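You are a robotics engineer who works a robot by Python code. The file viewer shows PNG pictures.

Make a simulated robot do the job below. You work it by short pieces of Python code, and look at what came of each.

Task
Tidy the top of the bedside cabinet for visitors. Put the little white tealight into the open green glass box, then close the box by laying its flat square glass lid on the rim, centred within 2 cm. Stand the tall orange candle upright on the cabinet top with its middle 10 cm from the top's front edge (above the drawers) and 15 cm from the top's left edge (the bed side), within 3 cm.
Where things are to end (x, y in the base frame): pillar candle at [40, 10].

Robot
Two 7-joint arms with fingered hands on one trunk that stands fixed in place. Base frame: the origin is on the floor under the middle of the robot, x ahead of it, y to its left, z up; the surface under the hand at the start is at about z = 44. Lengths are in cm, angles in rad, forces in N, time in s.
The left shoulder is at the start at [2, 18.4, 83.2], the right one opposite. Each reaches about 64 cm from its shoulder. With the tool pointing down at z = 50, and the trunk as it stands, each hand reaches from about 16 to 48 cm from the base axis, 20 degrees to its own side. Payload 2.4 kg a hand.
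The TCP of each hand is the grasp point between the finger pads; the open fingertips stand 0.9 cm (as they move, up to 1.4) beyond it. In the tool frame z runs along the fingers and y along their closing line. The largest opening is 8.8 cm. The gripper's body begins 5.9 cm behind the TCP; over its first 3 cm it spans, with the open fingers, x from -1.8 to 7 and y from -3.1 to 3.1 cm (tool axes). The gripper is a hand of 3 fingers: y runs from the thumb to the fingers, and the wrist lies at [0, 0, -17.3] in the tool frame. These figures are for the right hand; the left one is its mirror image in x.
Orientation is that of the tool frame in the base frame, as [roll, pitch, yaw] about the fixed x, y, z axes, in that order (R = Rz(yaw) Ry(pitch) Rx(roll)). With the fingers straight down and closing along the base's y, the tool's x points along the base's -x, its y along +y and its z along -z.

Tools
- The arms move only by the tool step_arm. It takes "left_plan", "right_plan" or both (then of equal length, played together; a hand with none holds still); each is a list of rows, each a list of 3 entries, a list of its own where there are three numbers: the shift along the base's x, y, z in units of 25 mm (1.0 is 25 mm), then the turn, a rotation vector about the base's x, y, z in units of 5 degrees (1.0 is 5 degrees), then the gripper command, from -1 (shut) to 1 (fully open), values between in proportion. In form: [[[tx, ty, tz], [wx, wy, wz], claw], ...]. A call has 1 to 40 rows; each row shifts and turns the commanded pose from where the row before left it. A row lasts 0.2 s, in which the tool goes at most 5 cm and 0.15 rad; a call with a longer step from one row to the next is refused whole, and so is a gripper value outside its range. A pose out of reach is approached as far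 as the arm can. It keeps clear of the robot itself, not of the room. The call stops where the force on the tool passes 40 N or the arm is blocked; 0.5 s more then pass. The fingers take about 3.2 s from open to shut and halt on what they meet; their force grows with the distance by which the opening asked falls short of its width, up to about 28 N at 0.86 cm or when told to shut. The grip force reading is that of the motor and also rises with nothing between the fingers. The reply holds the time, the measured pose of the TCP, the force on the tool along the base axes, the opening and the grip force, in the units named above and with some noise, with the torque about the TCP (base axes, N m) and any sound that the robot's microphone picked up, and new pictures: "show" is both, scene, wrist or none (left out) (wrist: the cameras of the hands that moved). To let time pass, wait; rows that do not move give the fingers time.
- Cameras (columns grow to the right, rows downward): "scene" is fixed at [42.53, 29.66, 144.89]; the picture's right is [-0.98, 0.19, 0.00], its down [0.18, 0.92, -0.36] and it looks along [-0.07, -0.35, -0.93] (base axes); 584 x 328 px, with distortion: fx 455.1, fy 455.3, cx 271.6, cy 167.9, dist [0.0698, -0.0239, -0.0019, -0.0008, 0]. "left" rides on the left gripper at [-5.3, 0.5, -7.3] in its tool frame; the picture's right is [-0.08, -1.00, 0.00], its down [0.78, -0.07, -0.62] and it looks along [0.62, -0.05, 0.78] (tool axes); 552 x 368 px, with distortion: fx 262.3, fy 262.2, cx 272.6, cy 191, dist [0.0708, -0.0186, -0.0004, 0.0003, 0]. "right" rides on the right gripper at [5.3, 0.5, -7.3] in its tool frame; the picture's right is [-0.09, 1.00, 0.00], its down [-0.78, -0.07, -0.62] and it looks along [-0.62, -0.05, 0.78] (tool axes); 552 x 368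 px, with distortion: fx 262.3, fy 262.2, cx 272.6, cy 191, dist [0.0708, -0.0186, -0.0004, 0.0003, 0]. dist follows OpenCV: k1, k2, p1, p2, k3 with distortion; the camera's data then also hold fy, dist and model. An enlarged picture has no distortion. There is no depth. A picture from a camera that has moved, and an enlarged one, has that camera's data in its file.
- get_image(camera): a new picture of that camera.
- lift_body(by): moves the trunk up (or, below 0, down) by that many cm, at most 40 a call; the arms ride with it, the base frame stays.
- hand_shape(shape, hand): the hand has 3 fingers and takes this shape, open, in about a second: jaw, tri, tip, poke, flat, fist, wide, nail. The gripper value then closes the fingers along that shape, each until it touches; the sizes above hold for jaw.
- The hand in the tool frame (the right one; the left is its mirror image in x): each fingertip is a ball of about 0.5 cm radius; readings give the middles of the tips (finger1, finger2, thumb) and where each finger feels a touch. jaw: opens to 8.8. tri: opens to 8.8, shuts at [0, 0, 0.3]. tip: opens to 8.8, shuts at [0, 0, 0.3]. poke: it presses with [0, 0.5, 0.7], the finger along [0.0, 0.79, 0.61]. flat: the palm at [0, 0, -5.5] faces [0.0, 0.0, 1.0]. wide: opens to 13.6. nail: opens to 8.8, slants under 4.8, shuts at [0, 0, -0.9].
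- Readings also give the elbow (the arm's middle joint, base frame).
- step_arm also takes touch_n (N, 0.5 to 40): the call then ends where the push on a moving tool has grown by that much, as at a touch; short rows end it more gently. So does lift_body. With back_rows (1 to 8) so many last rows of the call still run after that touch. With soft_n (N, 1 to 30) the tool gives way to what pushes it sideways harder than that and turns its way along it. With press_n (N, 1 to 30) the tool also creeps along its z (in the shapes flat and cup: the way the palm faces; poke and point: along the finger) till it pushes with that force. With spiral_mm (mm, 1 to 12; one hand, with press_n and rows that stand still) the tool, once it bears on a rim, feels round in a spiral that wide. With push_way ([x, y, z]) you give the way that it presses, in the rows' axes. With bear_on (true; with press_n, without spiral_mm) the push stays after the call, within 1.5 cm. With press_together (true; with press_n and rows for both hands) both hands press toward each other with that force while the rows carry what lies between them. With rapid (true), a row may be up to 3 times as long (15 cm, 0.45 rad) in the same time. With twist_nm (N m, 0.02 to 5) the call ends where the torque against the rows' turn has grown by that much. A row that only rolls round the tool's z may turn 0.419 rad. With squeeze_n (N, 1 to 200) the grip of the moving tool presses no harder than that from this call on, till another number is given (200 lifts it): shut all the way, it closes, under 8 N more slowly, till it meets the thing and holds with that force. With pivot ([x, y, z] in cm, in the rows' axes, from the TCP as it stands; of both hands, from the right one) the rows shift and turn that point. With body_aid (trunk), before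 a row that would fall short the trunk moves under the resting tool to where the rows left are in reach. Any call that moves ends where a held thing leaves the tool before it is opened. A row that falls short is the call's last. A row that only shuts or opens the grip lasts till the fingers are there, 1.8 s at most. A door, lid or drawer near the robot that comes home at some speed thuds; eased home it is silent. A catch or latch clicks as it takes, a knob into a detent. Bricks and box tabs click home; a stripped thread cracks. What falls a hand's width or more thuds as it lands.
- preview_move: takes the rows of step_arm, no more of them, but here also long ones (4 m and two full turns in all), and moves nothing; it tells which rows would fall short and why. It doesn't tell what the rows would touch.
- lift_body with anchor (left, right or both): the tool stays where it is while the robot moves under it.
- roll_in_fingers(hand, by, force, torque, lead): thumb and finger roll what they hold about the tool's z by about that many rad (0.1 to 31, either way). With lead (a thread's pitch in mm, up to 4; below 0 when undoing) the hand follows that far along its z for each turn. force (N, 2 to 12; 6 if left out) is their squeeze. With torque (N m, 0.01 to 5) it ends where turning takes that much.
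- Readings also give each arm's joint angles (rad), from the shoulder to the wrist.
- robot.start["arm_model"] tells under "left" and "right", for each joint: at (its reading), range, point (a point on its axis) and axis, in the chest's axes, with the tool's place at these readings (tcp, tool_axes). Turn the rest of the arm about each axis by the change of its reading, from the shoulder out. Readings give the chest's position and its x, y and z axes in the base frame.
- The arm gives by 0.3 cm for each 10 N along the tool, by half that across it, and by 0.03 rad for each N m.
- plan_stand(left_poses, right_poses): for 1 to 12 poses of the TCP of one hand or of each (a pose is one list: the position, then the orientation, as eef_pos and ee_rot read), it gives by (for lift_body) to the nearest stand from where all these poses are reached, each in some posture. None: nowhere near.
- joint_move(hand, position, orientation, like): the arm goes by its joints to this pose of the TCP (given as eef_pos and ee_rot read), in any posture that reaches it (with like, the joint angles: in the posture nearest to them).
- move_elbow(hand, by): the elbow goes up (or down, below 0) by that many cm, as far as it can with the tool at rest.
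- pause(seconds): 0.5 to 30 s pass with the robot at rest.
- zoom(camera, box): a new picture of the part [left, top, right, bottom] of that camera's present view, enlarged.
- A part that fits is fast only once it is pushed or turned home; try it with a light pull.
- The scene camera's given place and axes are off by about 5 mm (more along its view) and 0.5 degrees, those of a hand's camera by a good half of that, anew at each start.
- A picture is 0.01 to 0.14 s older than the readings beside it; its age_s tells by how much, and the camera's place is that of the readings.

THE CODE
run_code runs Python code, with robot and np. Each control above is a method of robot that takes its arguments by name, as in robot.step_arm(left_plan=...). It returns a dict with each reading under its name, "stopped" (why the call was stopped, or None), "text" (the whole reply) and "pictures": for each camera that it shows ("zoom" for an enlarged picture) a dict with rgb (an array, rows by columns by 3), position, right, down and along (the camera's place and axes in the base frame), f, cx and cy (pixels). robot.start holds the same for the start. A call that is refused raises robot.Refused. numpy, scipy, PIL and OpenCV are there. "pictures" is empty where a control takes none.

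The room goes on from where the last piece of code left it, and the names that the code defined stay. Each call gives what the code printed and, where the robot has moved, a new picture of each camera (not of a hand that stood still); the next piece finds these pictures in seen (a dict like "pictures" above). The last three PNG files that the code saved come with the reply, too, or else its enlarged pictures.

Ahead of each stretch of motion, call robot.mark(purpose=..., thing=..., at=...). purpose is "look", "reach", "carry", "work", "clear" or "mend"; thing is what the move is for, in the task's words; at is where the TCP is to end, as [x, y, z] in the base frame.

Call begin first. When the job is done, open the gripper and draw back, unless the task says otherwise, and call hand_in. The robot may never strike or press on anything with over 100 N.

Request:
begin()

```text
The code runs in /workdir/runs/start0.
clock: 0.0
left_eef_pos: [30.96, 10.05, 73.76]
left_ee_rot: [3.141, 0.002, -3.141]
left_wrist_force: [0.1, 0.2, 0.0]
left_torque: [-0.01, 0.0, 0.0]
left_width: 8.78
left_finger_force: 0.1
left_shape: jaw
left_fingertips: [[-0.81, 4.87, 0.26], [0.74, 4.89, 0.35], [-0.03, -4.99, 0.25]]
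left_joint angles: [2.299, 0.504, 0.99, 1.892, 2.136, 1.248, -0.466]
left_elbow: [19.36, 27.94, 96.82]
right_eef_pos: [38.69, -24.12, 77.28]
right_ee_rot: [-3.14, 0.0, -3.141]
right_wrist_force: [0.0, 0.0, 0.6]
right_torque: [0.01, 0.02, 0.02]
right_width: 8.8
right_finger_force: 0.1
right_shape: jaw
right_fingertips: [[0.82, 4.91, 0.39], [-0.76, 4.89, 0.4], [-0.04, -4.94, 0.27]]
right_joint angles: [2.539, 0.239, 0.07, 1.381, -0.257, -1.171, -1.548]
right_elbow: [17.52, -23.89, 101.13]
trunk travel left (down, up): [-4.5, 78.5]
chest position: [0.08, -0.06, 83.14]
chest axes: [[1.0, -0.0002, -0.0003], [0.0002, 1.0, 0.0], [0.0003, 0.0, 1.0]]
at 0 s; pictures: scene, right, left
```

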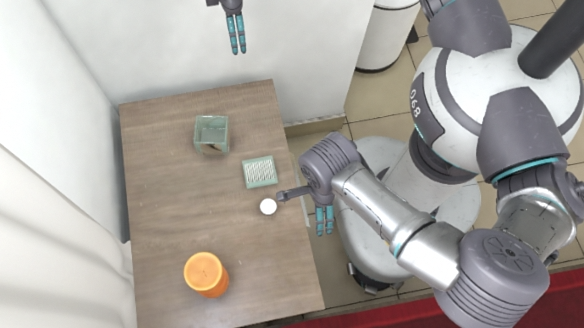

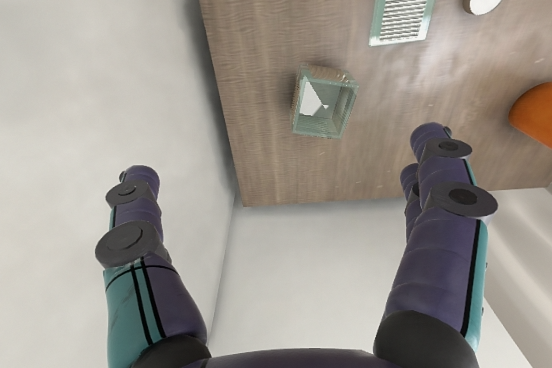

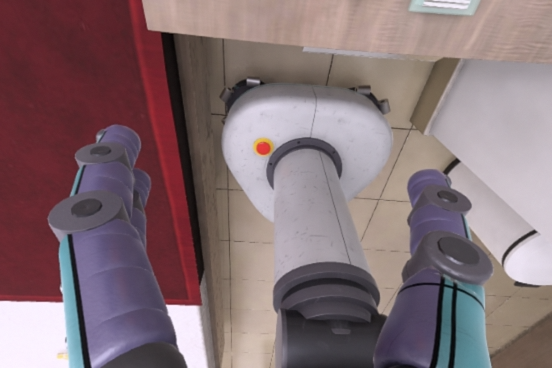

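```python
from PIL import Image
import cv2, json
S=robot.start
print(S.keys())
for k,p in S['pictures'].items():
    print(k,{a:(np.round(b,4).tolist() if a!='rgb' and not isinstance(b,str) else None) for a,b in p.items()})
print(S['arm_model'])
z1=robot.zoom(camera='scene',box=[180,100,300,230])
z2=robot.zoom(camera='scene',box=[160,230,260,310])
z3=robot.zoom(camera='right',box=[270,0,552,160])
for i,z in enumerate([z1,z2,z3]):
    p=z['pictures']['zoom']; print(p['rgb'].shape,{a:b for a,b in p.items() if a!='rgb'})
```

```text
dict_keys(['stopped', 'text', 'clock', 'left_eef_pos', 'left_ee_rot', 'left_wrist_force', 'left_torque', 'left_width', 'left_finger_force', 'left_shape', 'left_fingertips', 'left_joint angles', 'left_elbow', 'right_eef_pos', 'right_ee_rot', 'right_wrist_force', 'right_torque', 'right_width', 'right_finger_force', 'right_shape', 'right_fingertips', 'right_joint angles', 'right_elbow', 'trunk travel left (down, up)', 'chest position', 'chest axes', 'pictures', 'arm_model'])
scene {'position': [42.53, 29.66, 144.89], 'right': [-0.982, 0.1887, 0.0], 'down': [0.1763, 0.9174, -0.3568], 'along': [-0.0673, -0.3504, -0.9342], 'f': 455.1, 'cx': 271.6, 'cy': 167.9, 'fy': 455.3, 'dist': [0.0698, -0.0239, -0.0019, -0.0008, 0.0], 'model': None, 'age_s': 0.081, 'rgb': None}
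right {'position': [33.3, -23.56, 84.78], 'right': [0.085, 0.9964, -0.0013], 'down': [0.7813, -0.0658, 0.6205], 'along': [0.6183, -0.0538, -0.7842], 'f': 262.3, 'cx': 272.6, 'cy': 191.0, 'fy': 262.2, 'dist': [0.0708, -0.0186, -0.0004, 0.0003, 0.0], 'model': None, 'age_s': 0.022, 'rgb': None}
left {'position': [36.17, 10.36, 81.21], 'right': [0.0852, -0.9964, 0.0011], 'down': [-0.7801, -0.066, 0.6223], 'along': [-0.6199, -0.0539, -0.7828], 'f': 262.3, 'cx': 272.6, 'cy': 191.0, 'fy': 262.2, 'dist': [0.0708, -0.0186, -0.0004, 0.0003, 0.0], 'model': None, 'age_s': 0.042, 'rgb': None}
{'left': {'at': [2.29825, 0.5051, 0.98995, 1.89176, 2.13593, 1.24808, -0.46688], 'range': [[-1.15192, 2.96706], [-0.40143, 2.56563], [-2.56563, 2.56563], [0.03491, 2.51327], [-2.86234, 2.86234], [-2.00713, 2.00713], [-3.00197, 3.00197]], 'point': [[1.98, 12.32, 0.02], [1.98, 18.43, 0.02], [6.67, 21.91, 4.2], [19.35, 28.09, 13.58], [24.55, 22.71, 12.67], [30.96, 9.99, 7.91], [30.96, 9.99, 2.41]], 'axis': [[0.0, -1.0, 0.0], [-0.6652, 0.0, 0.7466], [-0.6534, -0.4839, -0.5821], [0.3578, 0.4802, -0.8008], [-0.4269, 0.8469, 0.3171], [0.893, 0.4501, 0.0002], [-0.0002, -0.0001, 1.0]], 'slides': [False, False, False, False, False, False, False], 'tcp': [30.96, 9.99, -9.4], 'tool_axes': [[-1.0, 0.0, -0.0002], [0.0, 1.0, 0.0001], [0.0002, 0.0001, -1.0]]}, 'right': {'at': [2.53998, 0.23894, 0.06946, 1.37986, -0.25674, -1.17129, -1.54758], 'range': [[-1.15192, 2.96706], [-0.40143, 2.56563], [-2.56563, 2.56563], [0.03491, 2.51327], [-2.86234, 2.86234], [-2.00713, 2.00713], [-3.00197, 3.00197]], 'point': [[1.98, -12.32, 0.02], [1.98, -18.43, 0.02], [5.92, -20.13, 5.77], [17.31, -23.91, 17.74], [24.81, -24.41, 17.33], [38.64, -24.09, 11.49], [38.64, -24.09, 5.99]], 'axis': [[0.0, -1.0, 0.0], [0.8246, 0.0, -0.5658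], [0.5497, -0.2366, 0.8011], [0.0763, 0.9693, 0.2339], [0.9211, 0.0213, -0.3888], [0.0232, -0.9997, 0.0001], [0.0002, -0.0001, -1.0]], 'slides': [False, False, False, False, False, False, False], 'tcp': [38.65, -24.09, -5.82], 'tool_axes': [[-1.0, 0.0001, -0.0002], [0.0001, 1.0, -0.0001], [0.0002, -0.0001, -1.0]]}}
(327, 584, 3) {'position': array([ 42.53,  29.66, 144.89]), 'right': array([-0.982 ,  0.1887,  0.    ]), 'down': array([ 0.1763,  0.9174, -0.3568]), 'along': array([-0.0673, -0.3504, -0.9342]), 'f': 1147.6, 'cx': 371.2, 'cy': 170.7, 'age_s': 0.081}
(327, 584, 3) {'position': array([ 42.53,  29.66, 144.89]), 'right': array([-0.982 ,  0.1887,  0.    ]), 'down': array([ 0.1763,  0.9174, -0.3568]), 'along': array([-0.0673, -0.3504, -0.9342]), 'f': 1872.5, 'cx': 543.8, 'cy': -254.4, 'age_s': 0.081}
(372, 552, 3) {'position': array([ 33.3 , -23.56,  84.78]), 'right': array([ 0.085 ,  0.9964, -0.0013]), 'down': array([ 0.7813, -0.0658,  0.6205]), 'along': array([ 0.6183, -0.0538, -0.7842]), 'f': 541.1, 'cx': 5.2, 'cy': 384.5, 'age_s': 0.022}
at 0 s; pictures: 002_zoom.png, 003_zoom.png, 004_zoom.png
```

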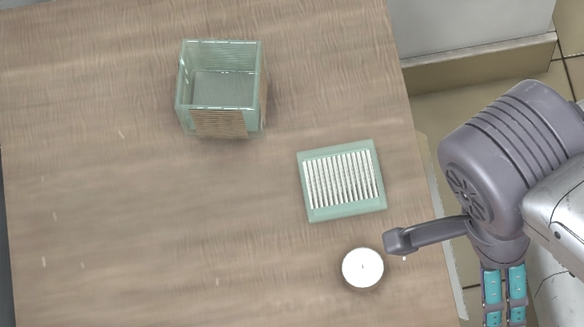

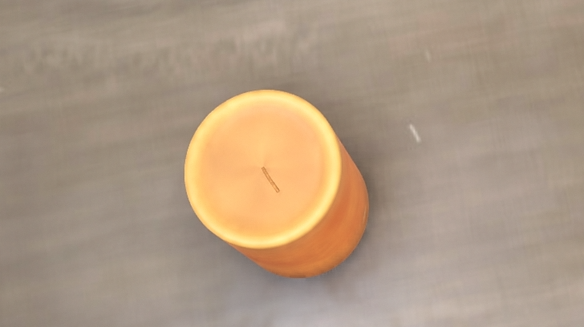

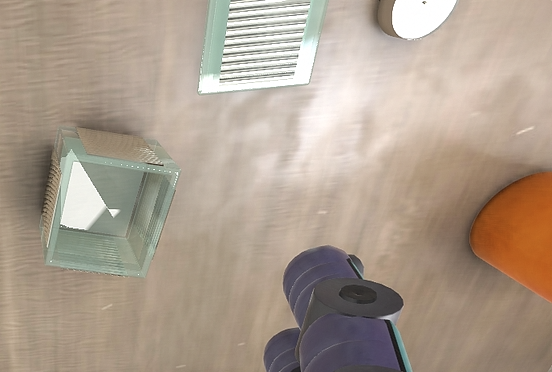

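```python
def zoom(cam,box,name=None,scale=1):
    p=robot.zoom(camera=cam,box=box)['pictures']['zoom']
    if name:
        im=Image.fromarray(p['rgb'])
        if scale!=1: im=im.resize((int(im.width*scale),int(im.height*scale)),Image.BICUBIC)
        im.save(name)
    return p
def ray(p,u,v):
    f=p['f']; fy=p.get('fy',f)
    if 'dist' in p and p['dist'] is not None:
        K=np.array([[f,0,p['cx']],[0,fy,p['cy']],[0,0,1.]])
        x,y=cv2.undistortPoints(np.array([[[u,v]]],float),K,np.array(p['dist'],float))[0,0]
    else:
        x,y=(u-p['cx'])/f,(v-p['cy'])/fy
    d=np.array(p['along'])+x*np.array(p['right'])+y*np.array(p['down'])
    return np.array(p['position'],float),d/np.linalg.norm(d)
def onz(p,u,v,z):
    o,d=ray(p,u,v); return o+d*(z-o[2])/d[2]
def tri(*obs):
    A=np.zeros((3,3));b=np.zeros(3);rs=[]
    for p,u,v in obs:
        o,d=ray(p,u,v);M=np.eye(3)-np.outer(d,d);A+=M;b+=M@o;rs.append((o,M))
    x=np.linalg.solve(A,b)
    return x,[round(float(np.linalg.norm(M@(x-o))),2) for o,M in rs]
def proj(p,X):
    d=np.array(X,float)-np.array(p['position']);z=d@np.array(p['along'])
    x=d@np.array(p['right'])/z;y=d@np.array(p['down'])/z
    if p.get('dist') is not None:
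        k1,k2,p1,p2,k3=p['dist'];r2=x*x+y*y;k=1+k1*r2+k2*r2*r2
        x,y=x*k+2*p1*x*y+p2*(r2+2*x*x),y*k+p1*(r2+2*y*y)+2*p2*x*y
    return np.array([p['cx']+p['f']*x,p['cy']+p.get('fy',p['f'])*y])
np.set_printoptions(precision=2,suppress=True)
sl=zoom('scene',[225,148,305,218],'sl.png',2)
sb=zoom('scene',[175,108,255,160],'sb.png',2)
rl=zoom('right',[355,0,515,60],'rl.png',2)
```

```text
at 0 s; pictures: sl.png, sb.png, rl.png
```

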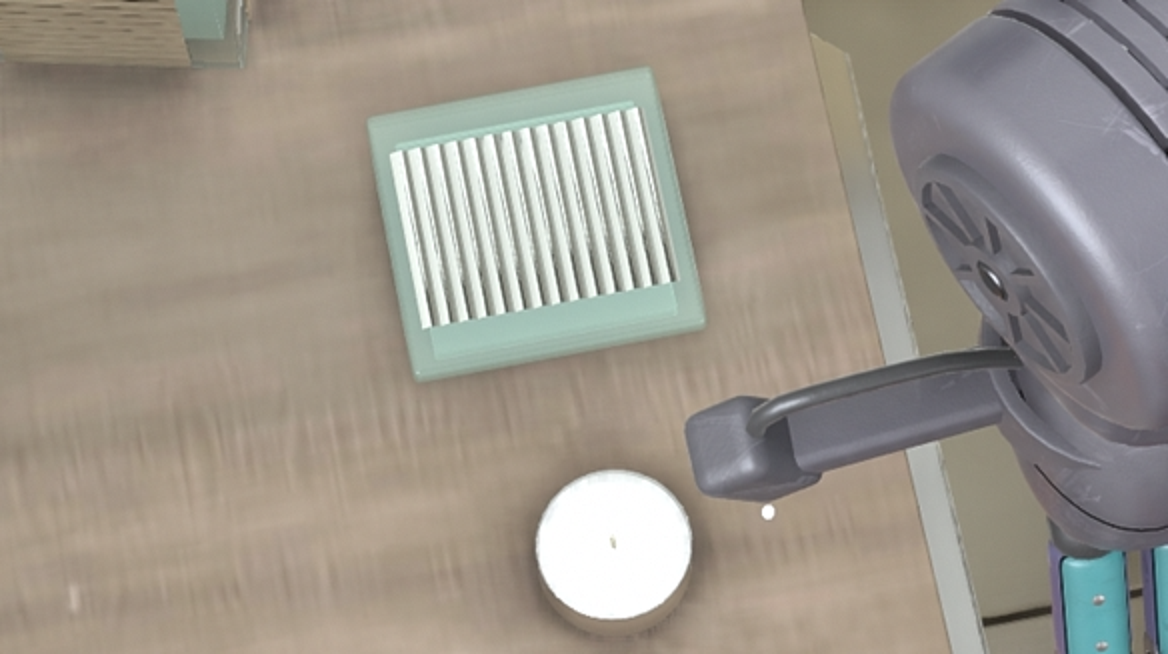

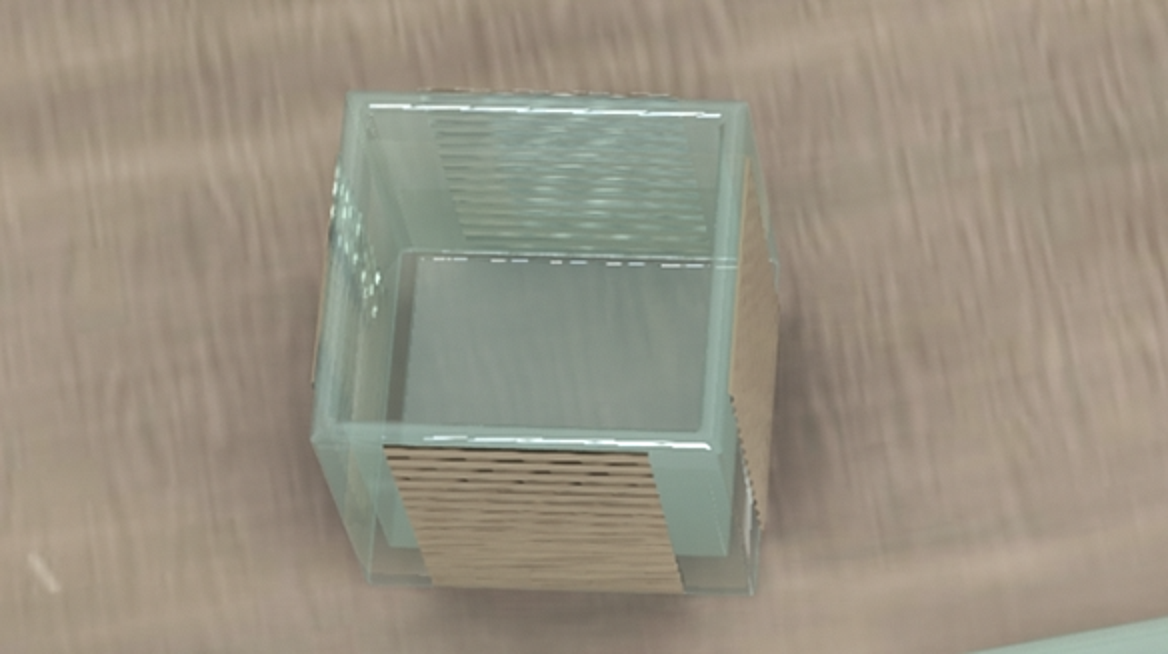

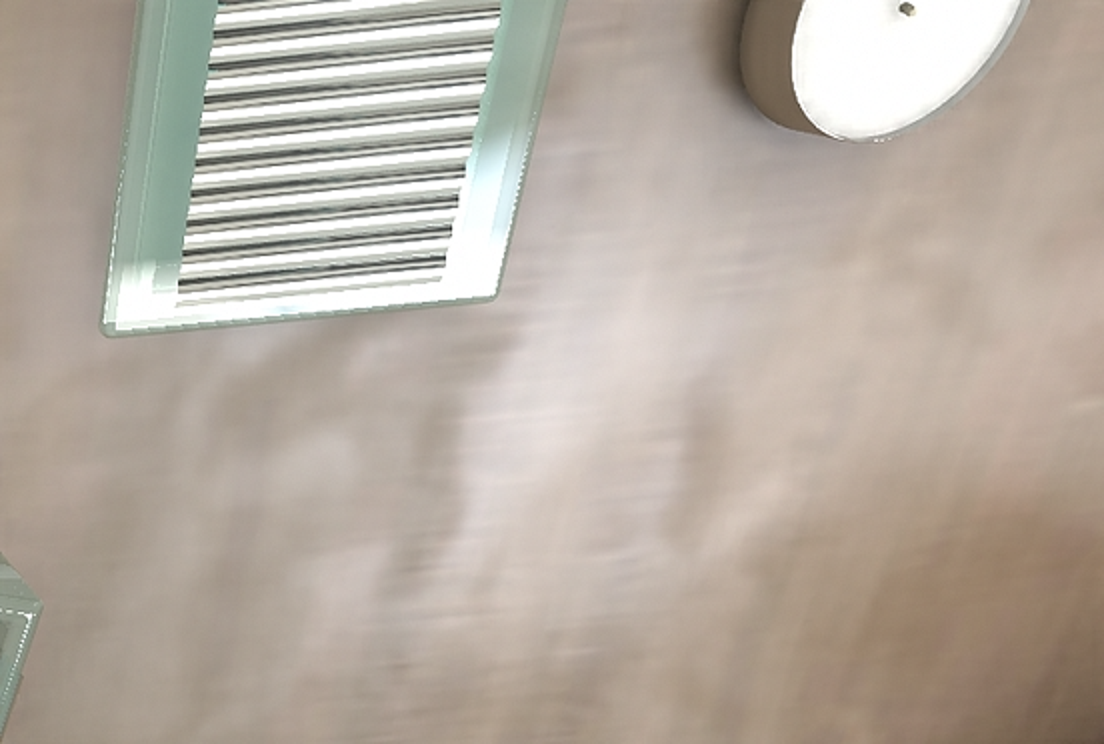

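```python
rb=zoom('right',[275,55,375,145],'rb.png',2)
ll=zoom('left',[390,0,500,50],'ll.png',2)
Image.fromarray(S['pictures']['scene']['rgb']).resize((1752,984),Image.BICUBIC).save('sc.png')
```

```text
at 0 s; pictures: rb.png, ll.png, sc.png
```

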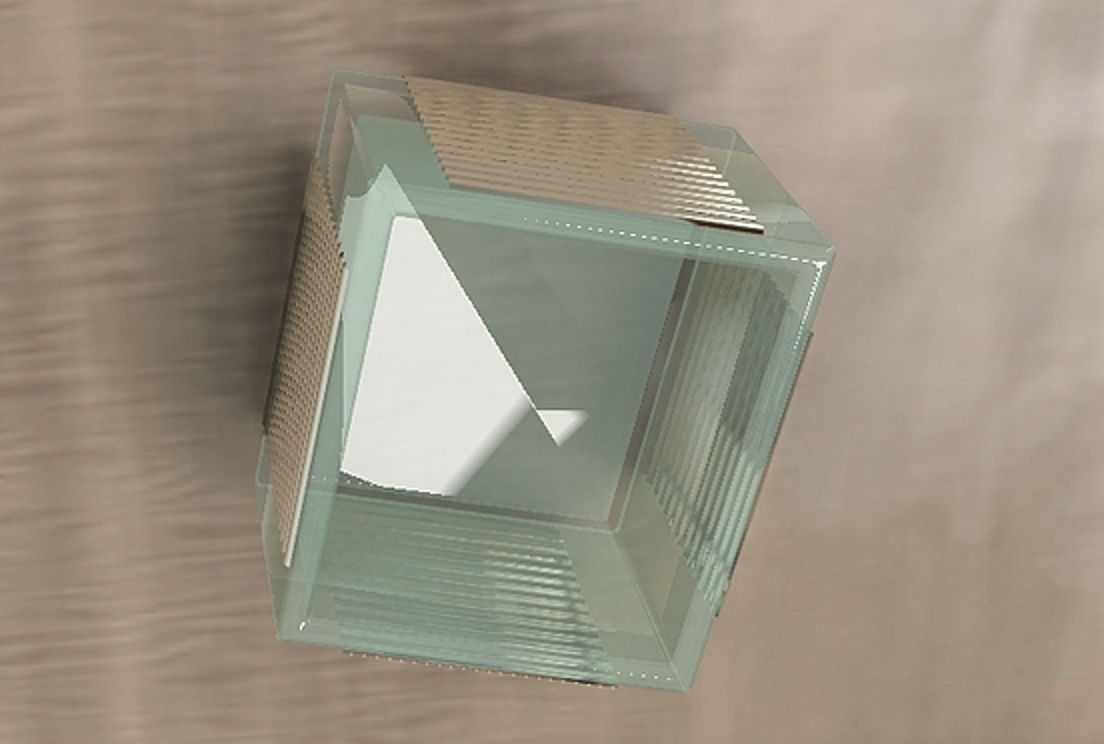

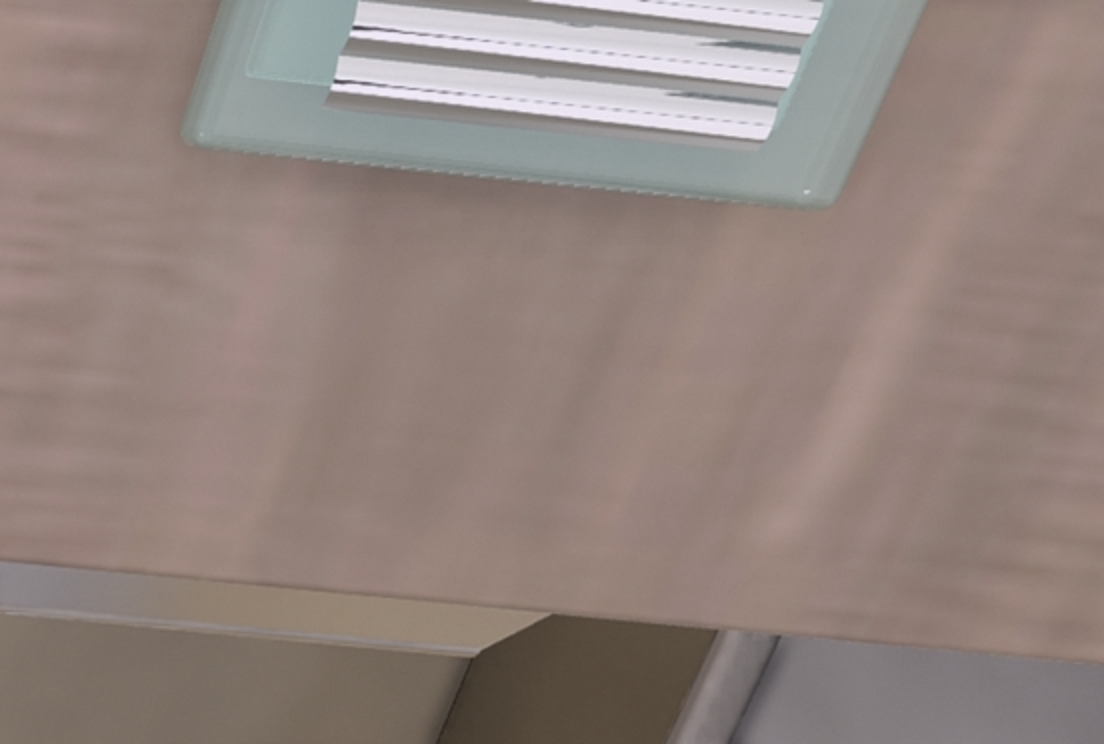

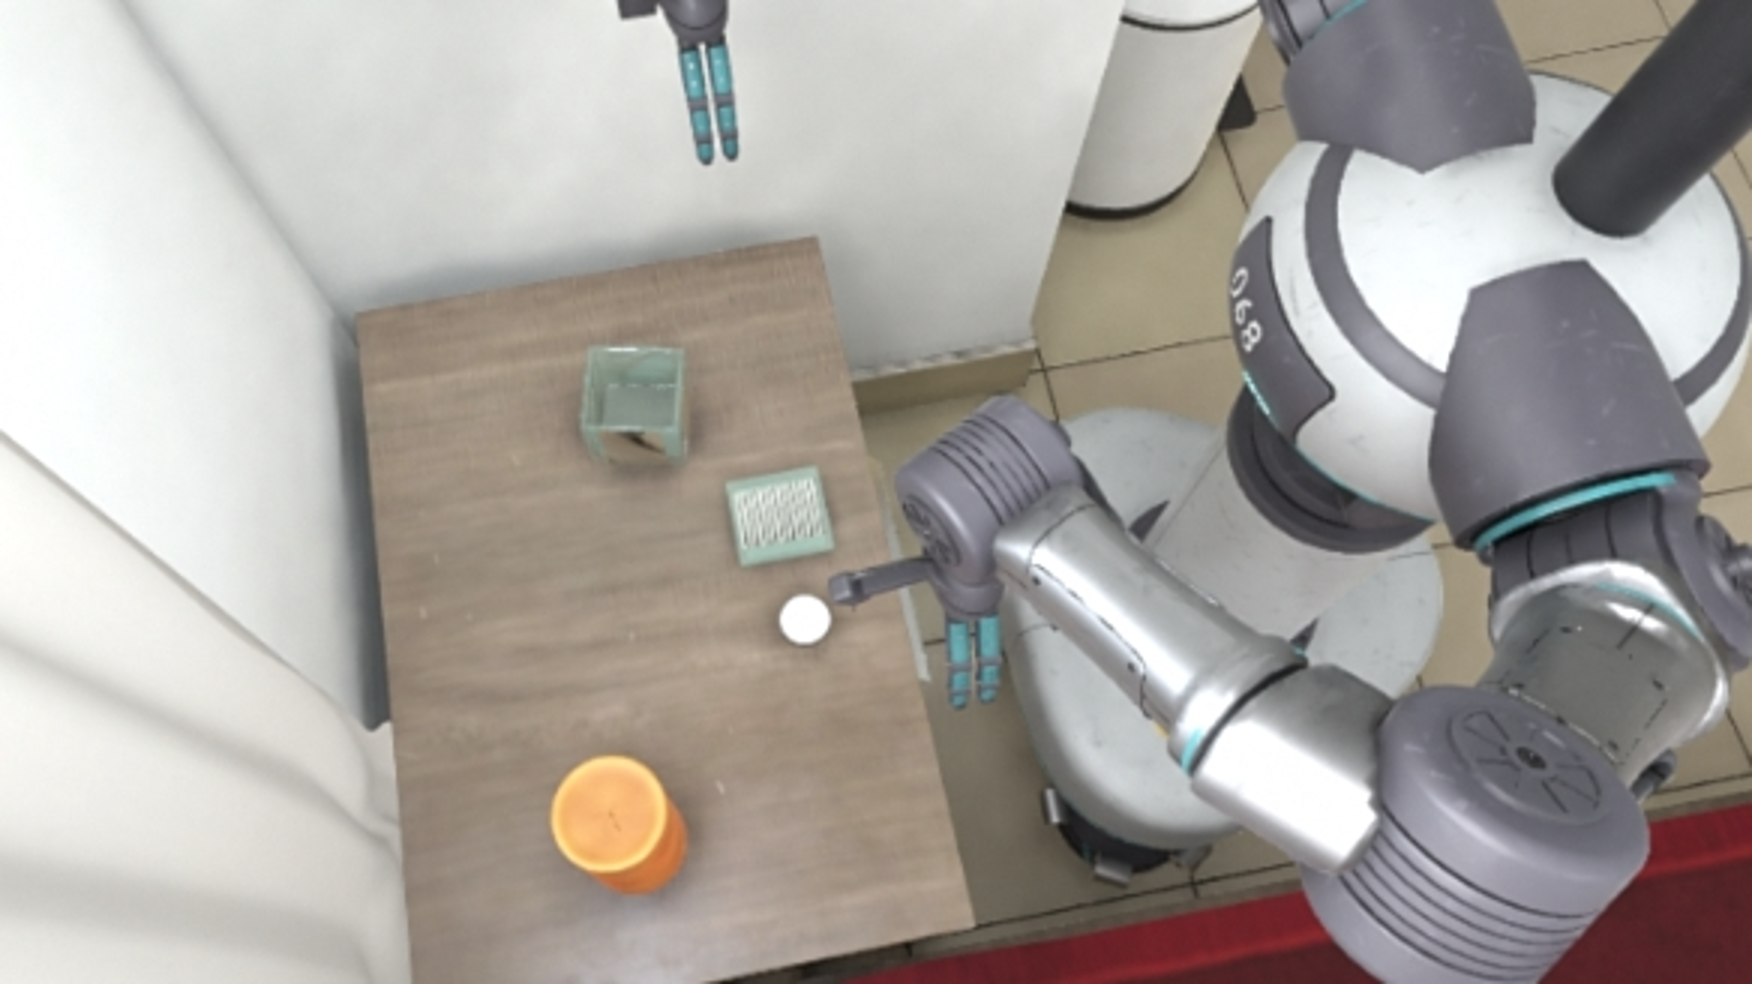

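```python
def U(p,u,v,s=2): return (p,(u+.5)/s-.5,(v+.5)/s-.5)
sc=S['pictures']['scene'];rc=S['pictures']['right'];lc=S['pictures']['left']
print('rim')
for a,b in [((348,93),(277,638)),((311,440),(690,692)),((725,452),(836,250)),((748,102),(370,180))]:
    print(tri(U(sb,*a),U(rb,*b)))
print('bottom',tri(U(sb,754,596),U(rb,735,125)))
print('lid')
print(tri(U(sl,367,120),U(rl,101,335)),tri(U(sl,417,381),U(rl,498,300)))
print(tri(U(sl,651,67),U(ll,832,207)),tri(U(sl,706,327),U(ll,183,143)))
print('wick',tri(U(sl,613,541),U(rl,907,9)))
print('table corners',tri(U(sc,357,314,3),(rc,243,207)),tri(U(sc,974,926,3),(lc,148,30)))
for z in (44,):
    for uv in [(357,314),(817,237),(974,926)]: print(onz(*U(sc,*uv,3),z))
print('tea',[onz(*U(sl,*uv),45.5) for uv in [(536,545),(692,545),(614,469),(614,620)]])
pc=z2['pictures']['zoom']
for z in (54,56,58,60): print(z,[onz(pc,*uv,z) for uv in [(184,169),(341,169),(262,89),(262,249),(263,169)]])
print([onz(pc,*uv,44) for uv in [(370,208),(300,278)]])
pr=z3['pictures']['zoom']; print(onz(pr,470,240,44))
```

```text
rim
(array([ 50.49, -22.28,  49.67]), [0.01, 0.01])
(array([ 51.99, -15.23,  50.  ]), [0.04, 0.04])
(array([ 44.68, -13.58,  50.02]), [0.05, 0.05])
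(array([ 43.16, -20.62,  49.73]), [0.07, 0.07])
bottom (array([ 44.69, -13.63,  43.07]), [0.12, 0.12])
lid
(array([ 41.8 , -11.31,  43.88]), [0.11, 0.11]) (array([41.75, -4.07, 44.18]), [0.09, 0.09])
(array([34.81, -8.73, 50.59]), [0.23, 0.23]) (array([35.07, -0.63, 54.93]), [0.31, 0.31])
wick (array([37.73,  1.18, 45.15]), [0.14, 0.14])
table corners (array([ 69.79, -32.83,  42.97]), [0.31, 0.31]) (array([29.94, 25.03, 43.09]), [0.26, 0.26])
[ 69.33 -31.88  44.  ]
[ 30.56 -32.12  44.  ]
[30.31 25.1  44.  ]
tea [array([39.73,  1.01, 45.5 ]), array([36.03,  1.72, 45.5 ]), array([37.52, -0.52, 45.5 ]), array([38.23,  3.2 , 45.5 ])]
54 [array([56.97, 13.61, 54.  ]), array([49.6 , 15.03, 54.  ]), array([52.79, 10.52, 54.  ]), array([53.81, 18.  , 54.  ]), array([53.26, 14.32, 54.  ])]
56 [array([56.65, 13.96, 56.  ]), array([49.44, 15.35, 56.  ]), array([52.56, 10.94, 56.  ]), array([53.56, 18.26, 56.  ]), array([53.03, 14.66, 56.  ])]
58 [array([56.34, 14.32, 58.  ]), array([49.29, 15.67, 58.  ]), array([52.34, 11.36, 58.  ]), array([53.32, 18.51, 58.  ]), array([52.79, 15.  , 58.  ])]
60 [array([56.02, 14.67, 60.  ]), array([49.13, 15.99, 60.  ]), array([52.11, 11.78, 60.  ]), array([53.07, 18.77, 60.  ]), array([52.55, 15.33, 60.  ])]
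[array([49.18, 15.71, 44.  ]), array([53.31, 18.54, 44.  ])]
[54.   11.59 44.  ]
at 0 s; pictures: none, as the robot has not moved
```

```python
h1=zoom('scene',[265,150,375,245],'h1.png',2)
h2=zoom('scene',[190,0,280,60],'h2.png',2)
Image.fromarray(rc['rgb']).resize((1104,736),Image.BICUBIC).save('rc.png')
for z in (43.9,44.2):
    c=np.array([onz(*U(sl,*uv),z) for uv in [(367,120),(417,381),(706,327),(651,67)]]);print(c,c.mean(0))
    print([onz(*U(ll,*uv),z) for uv in [(832,207),(183,143)]],[onz(*U(rl,*uv),z) for uv in [(101,335),(498,300)]])
print([onz(*U(ll,*uv),43.2) for uv in [(0,560),(1100,660)]],onz(lc,148,30,43.2))
```

```text
[[ 41.9  -11.34  43.9 ]
 [ 41.84  -4.19  43.9 ]
 [ 34.49  -4.22  43.9 ]
 [ 34.51 -11.41  43.9 ]] [38.19 -7.79 43.9 ]
[array([ 34.23, -12.95,  43.9 ]), array([34.2, -5.4, 43.9])] [array([ 41.68, -11.28,  43.9 ]), array([41.72, -3.91, 43.9 ])]
[[ 41.91 -11.21  44.2 ]
 [ 41.84  -4.09  44.2 ]
 [ 34.51  -4.12  44.2 ]
 [ 34.53 -11.28  44.2 ]] [38.2  -7.68 44.2 ]
[array([ 34.25, -12.77,  44.2 ]), array([34.21, -5.27, 44.2 ])] [array([ 41.62, -11.37,  44.2 ]), array([41.66, -4.06, 44.2 ])]
[array([29.79, -5.14, 43.2 ]), array([ 29.85, -19.35,  43.2 ])] [29.71 24.97 43.2 ]
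at 0 s; pictures: h1.png, h2.png, rc.png
```

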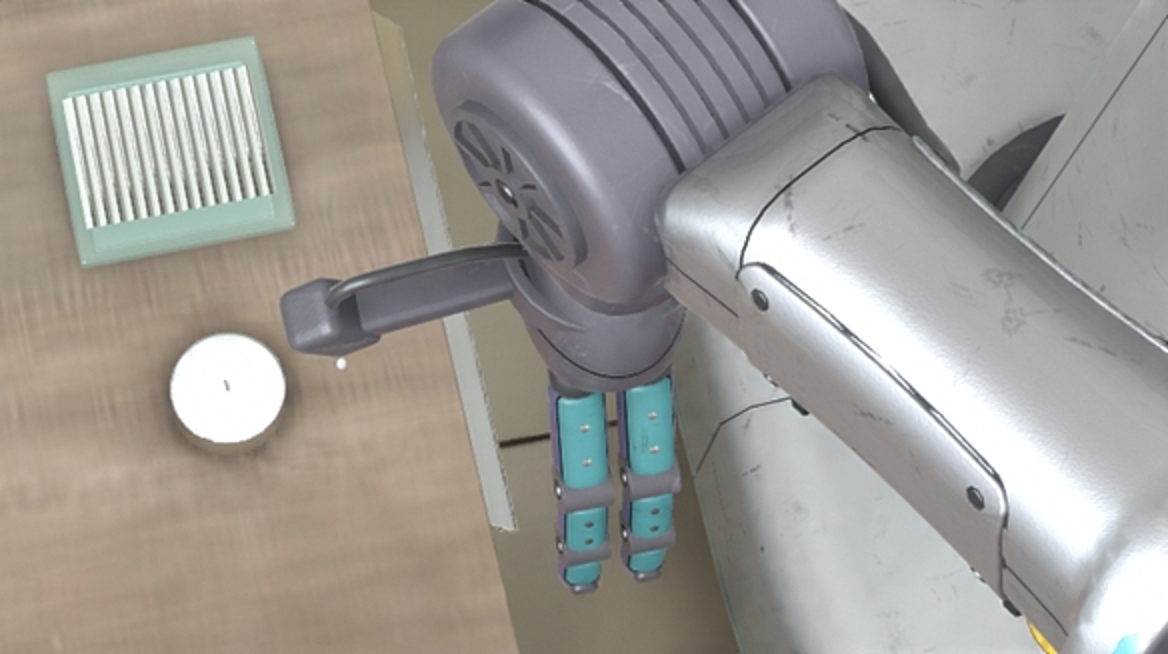

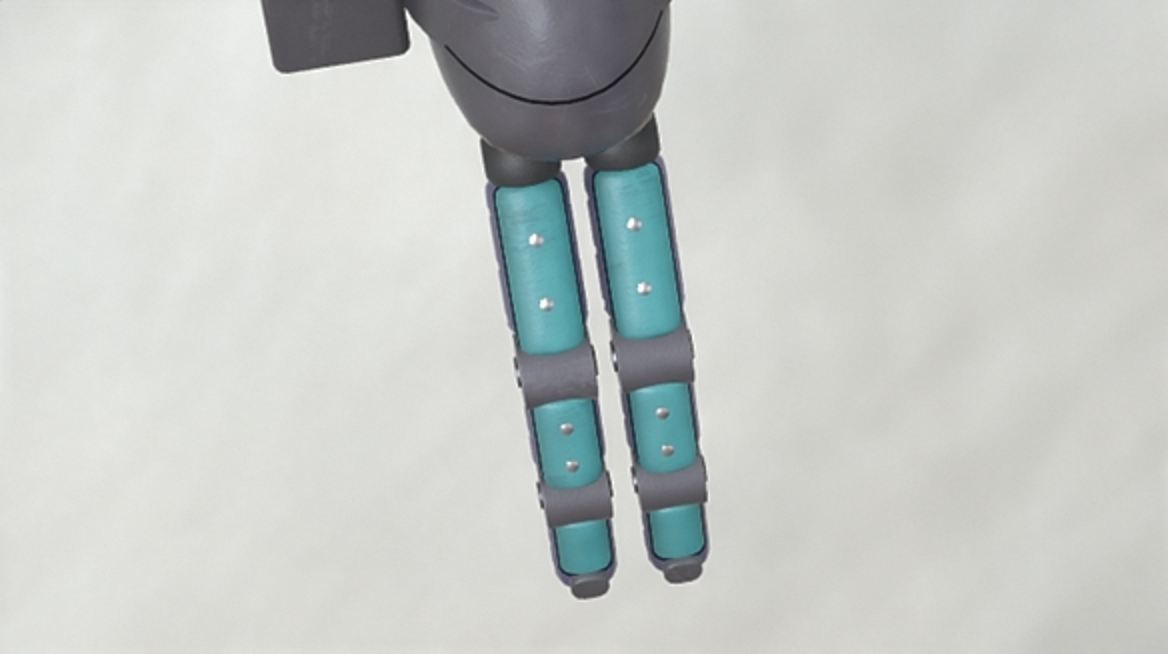

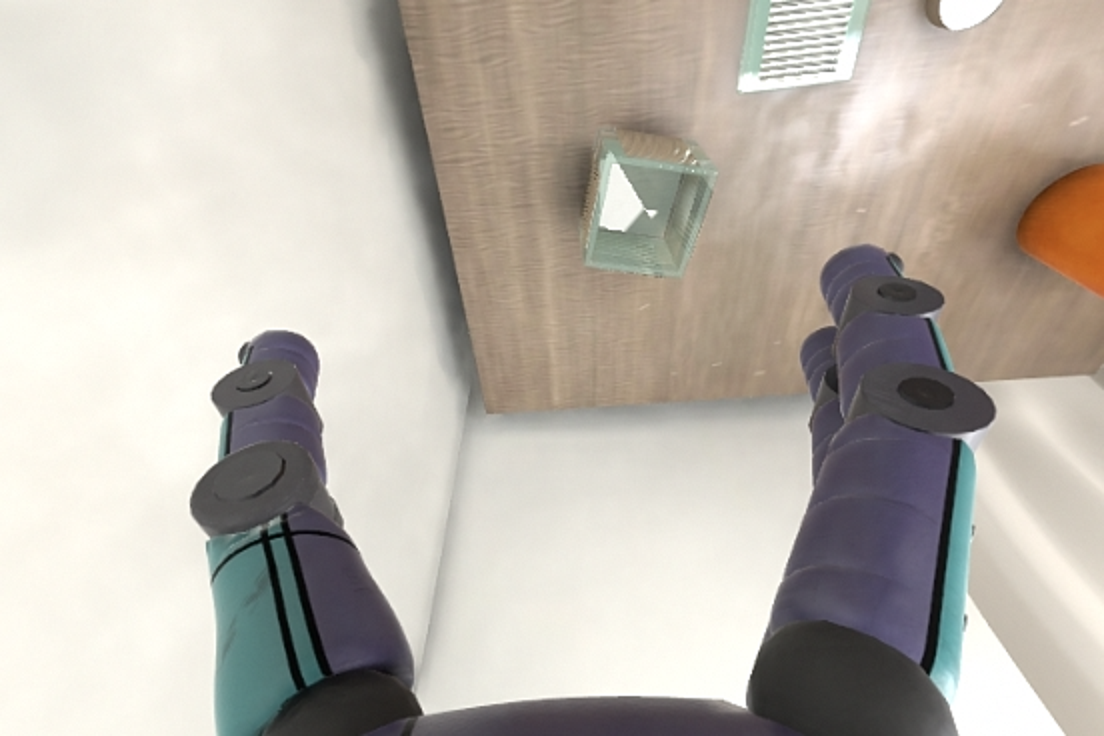

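```python
from scipy.spatial.transform import Rotation as Ro
tc=dict(position=[5.3,.5,-7.3],right=[-0.085,0.9964,0],down=[-0.7813,-0.0658,-0.6205],along=[-0.6183,-0.0538,0.7842],f=262.3,fy=262.2,cx=272.6,cy=191,dist=rc['dist'])
def onx(p,u,v,x):
    o,d=ray(p,u,v); return o+d*(x-o[0])/d[0]
print('finger',onx(*U(tc,862,280),.8),onx(*U(tc,897,292),1.4),onx(*U(tc,926,393),1.5),onx(*U(tc,850,710),.8))
print('thumb',onx(*U(tc,283,362),0),onx(*U(tc,254,380),.6),onx(*U(tc,250,475),.7),onx(*U(tc,340,735),0))
R0=np.diag([-1.,1,-1])
def RR(yaw=0,tilt=0,tdir=0):
    # yaw about vertical (deg); then lean so the fingers point toward azimuth tdir by tilt
    ax=np.array([np.sin(np.radians(tdir)),-np.cos(np.radians(tdir)),0])
    return Ro.from_rotvec(ax*np.radians(tilt)).as_matrix()@Ro.from_euler('z',yaw,degrees=True).as_matrix()@R0
def pose(p,R): return list(map(float,p))+list(map(float,Ro.from_matrix(R).as_euler('xyz')))
print(RR(0,10))
for nm,p,R in [('tea',[37.8,1.3,44.3],RR(0,0)),('tea10',[37.8,1.3,44.3],RR(0,10)),('lid',[38.2,-7.7,44],RR(0,0))]+[('box%d'%t,[47.6,-17.9,45.5],RR(-12,t,-12)) for t in (0,5,8,10,12,15,20)]+[('rim%d'%t,[47.6,-17.9,50.3],RR(-12,t,-12)) for t in (0,3,5,8,10,12)]:
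    r=robot.plan_stand(right_poses=[pose(p,R)]);print(nm,r['text'][:200])
for t in (10,20,30,45,60,80):
    r=robot.plan_stand(left_poses=[pose([53,15,53],RR(0,t)),pose([40,10,53],RR(0,t))]);print(t,r['text'][:200])
```

```text
finger [0.8  5.22 0.52] [ 1.4   4.85 -0.92] [ 1.5   4.04 -3.07] [ 0.8   2.33 -5.67]
thumb [ 0.   -4.76  0.54] [ 0.6  -4.44 -0.79] [ 0.7  -3.51 -2.89] [ 0.   -1.8  -5.46]
[[-0.98  0.    0.17]
 [ 0.    1.    0.  ]
 [-0.17  0.   -0.98]]
tea by: None
tea10 by: None
lid by: 0.0
box0 by: None
box5 by: None
box8 by: None
box10 by: None
box12 by: None
box15 by: None
box20 by: None
rim0 by: None
rim3 by: None
rim5 by: None
rim8 by: None
rim10 by: None
rim12 by: None
10 by: None
20 by: None
30 by: None
45 by: 0.0
60 by: 0.0
80 by: 0.0
at 0 s; pictures: scene
```

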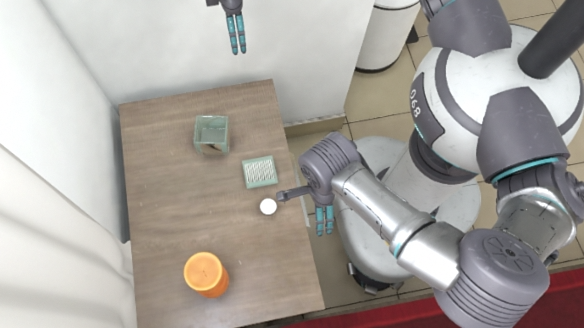

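```python
AM=S['arm_model']
def fk(side,q,chest=np.array([0.08,-0.06,83.14])):
    m=AM[side];R=np.eye(3);t=np.zeros(3);pts=[]
    for i in range(7):
        p=np.array(m['point'][i]);a=np.array(m['axis'][i])
        pts.append(R@p+t+chest)
        Ri=Ro.from_rotvec(a/np.linalg.norm(a)*(q[i]-m['at'][i])).as_matrix()
        t=R@(p-Ri@p)+t;R=R@Ri
    return R@np.array(m['tcp'])+t+chest,R@np.array(m['tool_axes']).T,np.array(pts)
for q4 in (0.035,0.2,0.3,0.4,0.5,0.6,0.8):
    q=list(AM['right']['at']);q[3]=q4;_,_,P=fk('right',q);print(q4,np.linalg.norm(P[5]-P[1]))
st=S
def cur(side,s=None):
    s=s or st
    return np.array(s[side+'_eef_pos'],float),Ro.from_euler('xyz',s[side+'_ee_rot']).as_matrix()
def row(p0,Ra,p1,Rb,g):
    return [((np.array(p1)-np.array(p0))/2.5).tolist(),(np.degrees(Ro.from_matrix(Rb@Ra.T).as_rotvec())/5).tolist(),float(g)]
def prev(side,poses):
    p,R=cur(side);rows=[]
    for p1,R1 in poses: rows.append(row(p,R,p1,R1,1));p,R=p1,R1
    return robot.preview_move(**{side+'_plan':rows})
for nm,p,R in [('tea',[37.8,1.3,44.3],RR(0,0)),('tea10',[37.8,1.3,44.3],RR(0,10)),('tea20',[37.8,1.3,44.3],RR(0,20)),('lid',[38.2,-7.7,44],RR(0,0))]+[('box%d'%t,[47.6,-17.9,45.5],RR(-12,t,-12)) for t in (5,10,12,15,20,25)]+[('rim%d'%t,[47.6,-17.9,50.3],RR(-12,t,-12)) for t in (0,5,8,10,12,15)]:
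    print(nm,prev('right',[(p,R)])['text'])
print('L tea',prev('left',[([37.8,1.3,44.3],RR(0,0))])['text'])
```

```text
0.035 46.077319685148474
0.2 46.28644757361203
0.3 46.26019820163767
0.4 46.11850484773592
0.5 45.861723360908634
0.6 45.49049867631807
0.8 44.408735069507976
tea every row is in reach
right fingertips at the last pose, as now bent (base frame): [[37.0, 6.2, 44.0], [38.6, 6.2, 44.0], [37.8, -3.7, 44.1]]
tea10 every row is in reach
right fingertips at the last pose, as now bent (base frame): [[37.1, 6.2, 43.9], [38.6, 6.2, 44.1], [37.8, -3.7, 44.1]]
tea20 every row is in reach
right fingertips at the last pose, as now bent (base frame): [[37.2, 6.2, 43.8], [38.7, 6.2, 44.3], [37.9, -3.7, 44.1]]
lid every row is in reach
right fingertips at the last pose, as now bent (base frame): [[37.4, -2.8, 43.7], [39.0, -2.8, 43.7], [38.2, -12.7, 43.8]]
box5 right hand would fall short: row 1 (row 1: the arm is stretched; short by 3.9 cm and 0.035 rad; no clear posture reaches the last pose from here; it does with the tool turned by [-0.105, -0.506, 0.0] rad about the base axes; with body_aid the robot looks for a place from which the rows are in reach)
right fingertips at the last pose, as now bent (base frame): [[47.9, -12.9, 45.1], [49.4, -13.3, 45.3], [46.6, -22.8, 45.3]]
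box10 right hand would fall short: row 1 (row 1: the arm is stretched; short by 1.8 cm and 0.017 rad; no clear posture reaches the last pose from here; it does with the tool turned by [-0.105, -0.506, 0.0] rad about the base axes; with body_aid the robot looks for a place from which the rows are in reach)
right fingertips at the last pose, as now bent (base frame): [[47.9, -12.9, 45.1], [49.4, -13.3, 45.3], [46.6, -22.8, 45.3]]
box12 right hand would fall short: row 1 (row 1: the arm is stretched; short by 1.1 cm and 0.017 rad; no clear posture reaches the last pose from here; it does with the tool turned by [0.279, -0.436, 0.07] rad about the base axes; with body_aid the robot looks for a place from which the rows are in reach)
right fingertips at the last pose, as now bent (base frame): [[47.9, -12.9, 45.0], [49.4, -13.3, 45.4], [46.6, -22.8, 45.3]]
box15 every row is in reach
right fingertips at the last pose, as now bent (base frame): [[47.9, -12.9, 45.0], [49.5, -13.3, 45.4], [46.6, -22.8, 45.3]]
box20 every row is in reach
right fingertips at the last pose, as now bent (base frame): [[48.0, -12.9, 45.0], [49.5, -13.3, 45.5], [46.6, -22.8, 45.3]]
box25 every row is in reach
right fingertips at the last pose, as now bent (base frame): [[48.1, -13.0, 44.9], [49.5, -13.3, 45.6], [46.7, -22.8, 45.3]]
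rim0 right hand would fall short: row 1 (row 1: the arm is stretched; short by 3.1 cm and 0.017 rad; no clear posture reaches the last pose from here; it does with the tool turned by [0.279, -0.436, 0.0] rad about the base axes; with body_aid the robot looks for a place from which the rows are in reach)
right fingertips at the last pose, as now bent (base frame): [[47.8, -12.9, 50.0], [49.4, -13.2, 50.0], [46.5, -22.8, 50.1]]
rim5 right hand would fall short: row 1 (row 1: the arm is stretched; short by 0.8 cm and 0.0 rad; no clear posture reaches the last pose from here; it does with the tool turned by [0.279, -0.436, 0.035] rad about the base axes; with body_aid the robot looks for a place from which the rows are in reach)
right fingertips at the last pose, as now bent (base frame): [[47.9, -12.9, 49.9], [49.4, -13.3, 50.1], [46.6, -22.8, 50.1]]
rim8 every row is in reach
right fingertips at the last pose, as now bent (base frame): [[47.9, -12.9, 49.9], [49.4, -13.3, 50.1], [46.6, -22.8, 50.1]]
rim10 every row is in reach
right fingertips at the last pose, as now bent (base frame): [[47.9, -12.9, 49.9], [49.4, -13.3, 50.1], [46.6, -22.8, 50.1]]
rim12 every row is in reach
right fingertips at the last pose, as now bent (base frame): [[47.9, -12.9, 49.8], [49.4, -13.3, 50.2], [46.6, -22.8, 50.1]]
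rim15 every row is in reach
right fingertips at the last pose, as now bent (base frame): [[47.9, -12.9, 49.8], [49.5, -13.3, 50.2], [46.6, -22.8, 50.1]]
L tea every row is in reach
left fingertips at the last pose, as now bent (base frame): [[38.6, 6.1, 44.0], [37.0, 6.1, 44.0], [37.8, -3.8, 44.0]]
at 0 s; pictures: scene
```

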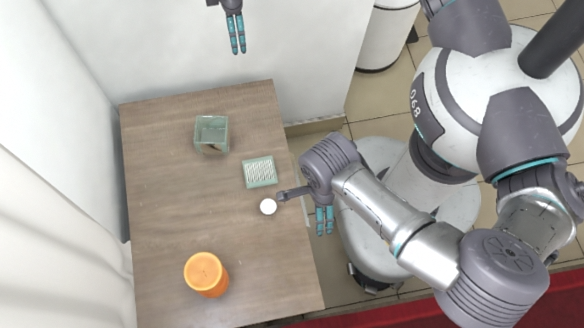

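```python
from scipy.optimize import least_squares
from scipy.interpolate import PchipInterpolator
print('floor',tri(U(sb,390,547),U(rb,612,530)))
print('inner rim',[onz(*U(sb,*uv),49.85) for uv in [(366,110),(724,120),(703,432),(333,422)]])
th=np.linspace(0,2*np.pi,361)
def circ(p,c,r,z): return np.array([proj(p,[c[0]+r*np.cos(a),c[1]+r*np.sin(a),z]) for a in th])
def res(v):
    T=circ(pc,v[:2],v[2],v[3]);B=circ(pc,v[:2],v[2],43.4);Q=circ(pr,v[:2],v[2],43.4)
    return [T[:,0].min()-184,T[:,0].max()-341,T[:,1].min()-89,T[:,1].max()-249,B[:,0].max()-370,B[:,1].max()-278,(Q[:,0].min()-470)*.3]
o=least_squares(res,[53,15,3.6,57]);print(o.x,o.fun)
def path(side,wps,n=None,g0=None,vmax=2.6,wmax=0.11,start=None,ease=True):
    # wps: list of (pos,R,grip); smooth curve through them, eased at both ends
    p0,Ra=start if start is not None else cur(side)
    if g0 is None: g0=G[side]
    P=np.array([p0]+[w[0] for w in wps],float)
    V=np.array([np.zeros(3)]+[Ro.from_matrix(w[1]@Ra.T).as_rotvec() for w in wps])
    g=np.array([g0]+[w[2] for w in wps])
    d=np.maximum(np.linalg.norm(np.diff(P,axis=0),axis=1)/vmax,np.linalg.norm(np.diff(V,axis=0),axis=1)/wmax)+1e-6
    s=np.r_[0,np.cumsum(d)]
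    if n is None: n=max(2,int(np.ceil(s[-1]*(1.35 if ease else 1))))
    t=np.linspace(0,1,n+1);u=(0.3*t+0.7*(3*t*t-2*t**3) if ease else t)*s[-1]
    Pi=PchipInterpolator(s,P)(u);Vi=PchipInterpolator(s,V)(u);gi=np.interp(u,s,g)
    Rs=[Ro.from_rotvec(v).as_matrix()@Ra for v in Vi]
    return [row(Pi[i],Rs[i],Pi[i+1],Rs[i+1],np.clip(gi[i+1],-1,1)) for i in range(n)]
G={'left':1.,'right':1.}
def gw(w): return 2*w/8.8-1
def rep(r,sides=('left','right')):
    print('t',r.get('clock'),'stopped',r['stopped'],'chest',r.get('chest position'))
    for s in sides:
        if s+'_eef_pos' in r: print(s,{k[len(s)+1:]:(np.round(v,3).tolist() if isinstance(v,(np.ndarray,float)) else v) for k,v in r.items() if k.startswith(s+'_')})
    for k,v in r.items():
        if k not in S and not k.startswith(('left_','right_')): print(k,v)
def go(**kw):
    global st
    r=robot.step_arm(**kw);st={**st,**r}
    sides=[s for s in ('left','right') if s+'_plan' in kw]
    for s in sides: G[s]=kw[s+'_plan'][-1][2]
    rep(r,sides);return r
RT=RR(33,15,33); RC=RR(0,72,0)
tea=np.array([37.8,1.25,45.0])
pT=tea-RT[:,2]*7; pC=np.array([53,15,52.5])-RC[:,2]*11
print(pT,pC)
up=np.array([0,0,4.4])
print(robot.preview_move(left_plan=path('left',[(pC+up,RC,1)],n=18),right_plan=path('right',[(pT+up,RT,gw(5.6))],n=18))['text'])
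```

```text
floor (array([ 51.45, -15.55,  44.14]), [0.04, 0.04])
inner rim [array([ 50.18, -21.76,  49.85]), array([ 43.71, -20.31,  49.85]), array([ 45.05, -14.14,  49.85]), array([ 51.6 , -15.6 ,  49.85])]
[52.74 15.01  3.57 58.43] [ 0.11  0.17  0.19 -0.66 -0.17  0.79 -1.24]
[36.28  0.26 51.76] [42.54 15.   55.9 ]
every row is in reach
left fingertips at the last pose, as now bent (base frame): [[43.2, 19.8, 61.0], [42.7, 19.8, 59.5], [42.9, 9.9, 60.2]]
right fingertips at the last pose, as now bent (base frame): [[33.0, 4.1, 55.7], [34.3, 4.9, 56.1], [39.0, -3.8, 56.0]]
at 0 s; pictures: scene
```

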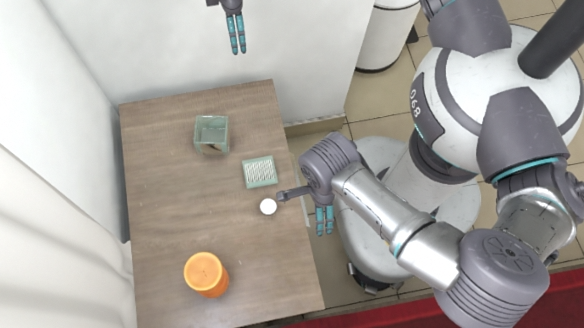

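```python
pC=np.array([52.8,15,53.5])-RC[:,2]*11
robot.mark(purpose='reach',thing='little white tealight',at=pT.tolist())
r=robot.lift_body(by=-4.4);st={**st,**r};rep(r);print(r['trunk travel left (down, up)'])
lp=path('left',[(pC,RC,1)],n=17);rp=path('right',[(pT,RT,gw(5.4))],n=17)
pv=robot.preview_move(left_plan=lp,right_plan=rp)['text'];print(pv)
if pv.startswith('every'):
    r=go(left_plan=lp,right_plan=rp)
```

```text
t 1.2 stopped None chest [0.14, -0.04, 78.74]
left {'eef_pos': [31.05, 10.06, 69.39], 'ee_rot': [3.141, 0.002, -3.141], 'wrist_force': [0.7, 0.5, 0.0], 'torque': [-0.04, -0.02, 0.0], 'width': 8.78, 'finger_force': 0.0, 'shape': 'jaw', 'fingertips': [[-0.81, 4.87, 0.26], [0.74, 4.89, 0.35], [-0.03, -4.99, 0.25]], 'joint angles': [2.299, 0.508, 0.993, 1.892, 2.136, 1.251, -0.468], 'elbow': [19.32, 28.05, 92.25]}
right {'eef_pos': [38.7, -24.03, 72.97], 'ee_rot': [-3.14, 0.0, -3.141], 'wrist_force': [0.2, -0.3, -0.2], 'torque': [0.0, -0.01, -0.02], 'width': 8.8, 'finger_force': 0.1, 'shape': 'jaw', 'fingertips': [[0.82, 4.91, 0.39], [-0.76, 4.89, 0.4], [-0.04, -4.94, 0.27]], 'joint angles': [2.541, 0.239, 0.07, 1.381, -0.257, -1.171, -1.548], 'elbow': [17.25, -23.72, 96.32]}
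[-0.1, 82.9]
every row is in reach
left fingertips at the last pose, as now bent (base frame): [[42.8, 19.8, 57.6], [42.3, 19.8, 56.0], [42.6, 9.9, 56.8]]
right fingertips at the last pose, as now bent (base frame): [[33.0, 4.0, 51.2], [34.3, 4.8, 51.6], [39.0, -3.9, 51.5]]
t 5.1 stopped None chest [0.14, -0.03, 78.73]
left {'eef_pos': [42.31, 14.87, 56.85], 'ee_rot': [-3.125, 1.254, -3.126], 'wrist_force': [-0.6, -0.2, 0.3], 'torque': [0.01, 0.0, 0.0], 'width': 8.78, 'finger_force': 0.1, 'shape': 'jaw', 'fingertips': [[-0.81, 4.87, 0.26], [0.74, 4.89, 0.35], [-0.03, -4.99, 0.25]], 'joint angles': [1.693, 0.52, 0.62, 2.007, -0.126, 1.349, 0.824], 'elbow': [23.67, 28.81, 79.13]}
right {'eef_pos': [36.3, 0.18, 51.69], 'ee_rot': [-3.141, 0.261, -2.565], 'wrist_force': [0.2, -0.5, 0.1], 'torque': [0.01, 0.03, -0.03], 'width': 5.43, 'finger_force': 0.0, 'shape': 'jaw', 'fingertips': [[0.77, 3.19, 0.43], [-0.78, 3.25, 0.34], [-0.08, -3.39, 0.24]], 'joint angles': [2.066, -0.36, 0.305, 1.581, -0.346, -0.204, -1.377], 'elbow': [22.47, -9.43, 87.35]}
left joints allow a turn about the tool's z of [4.887, -3.665]
right joints allow a turn about the tool's z of [4.712, -2.269]
at 5 s; pictures: scene, right, left
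```

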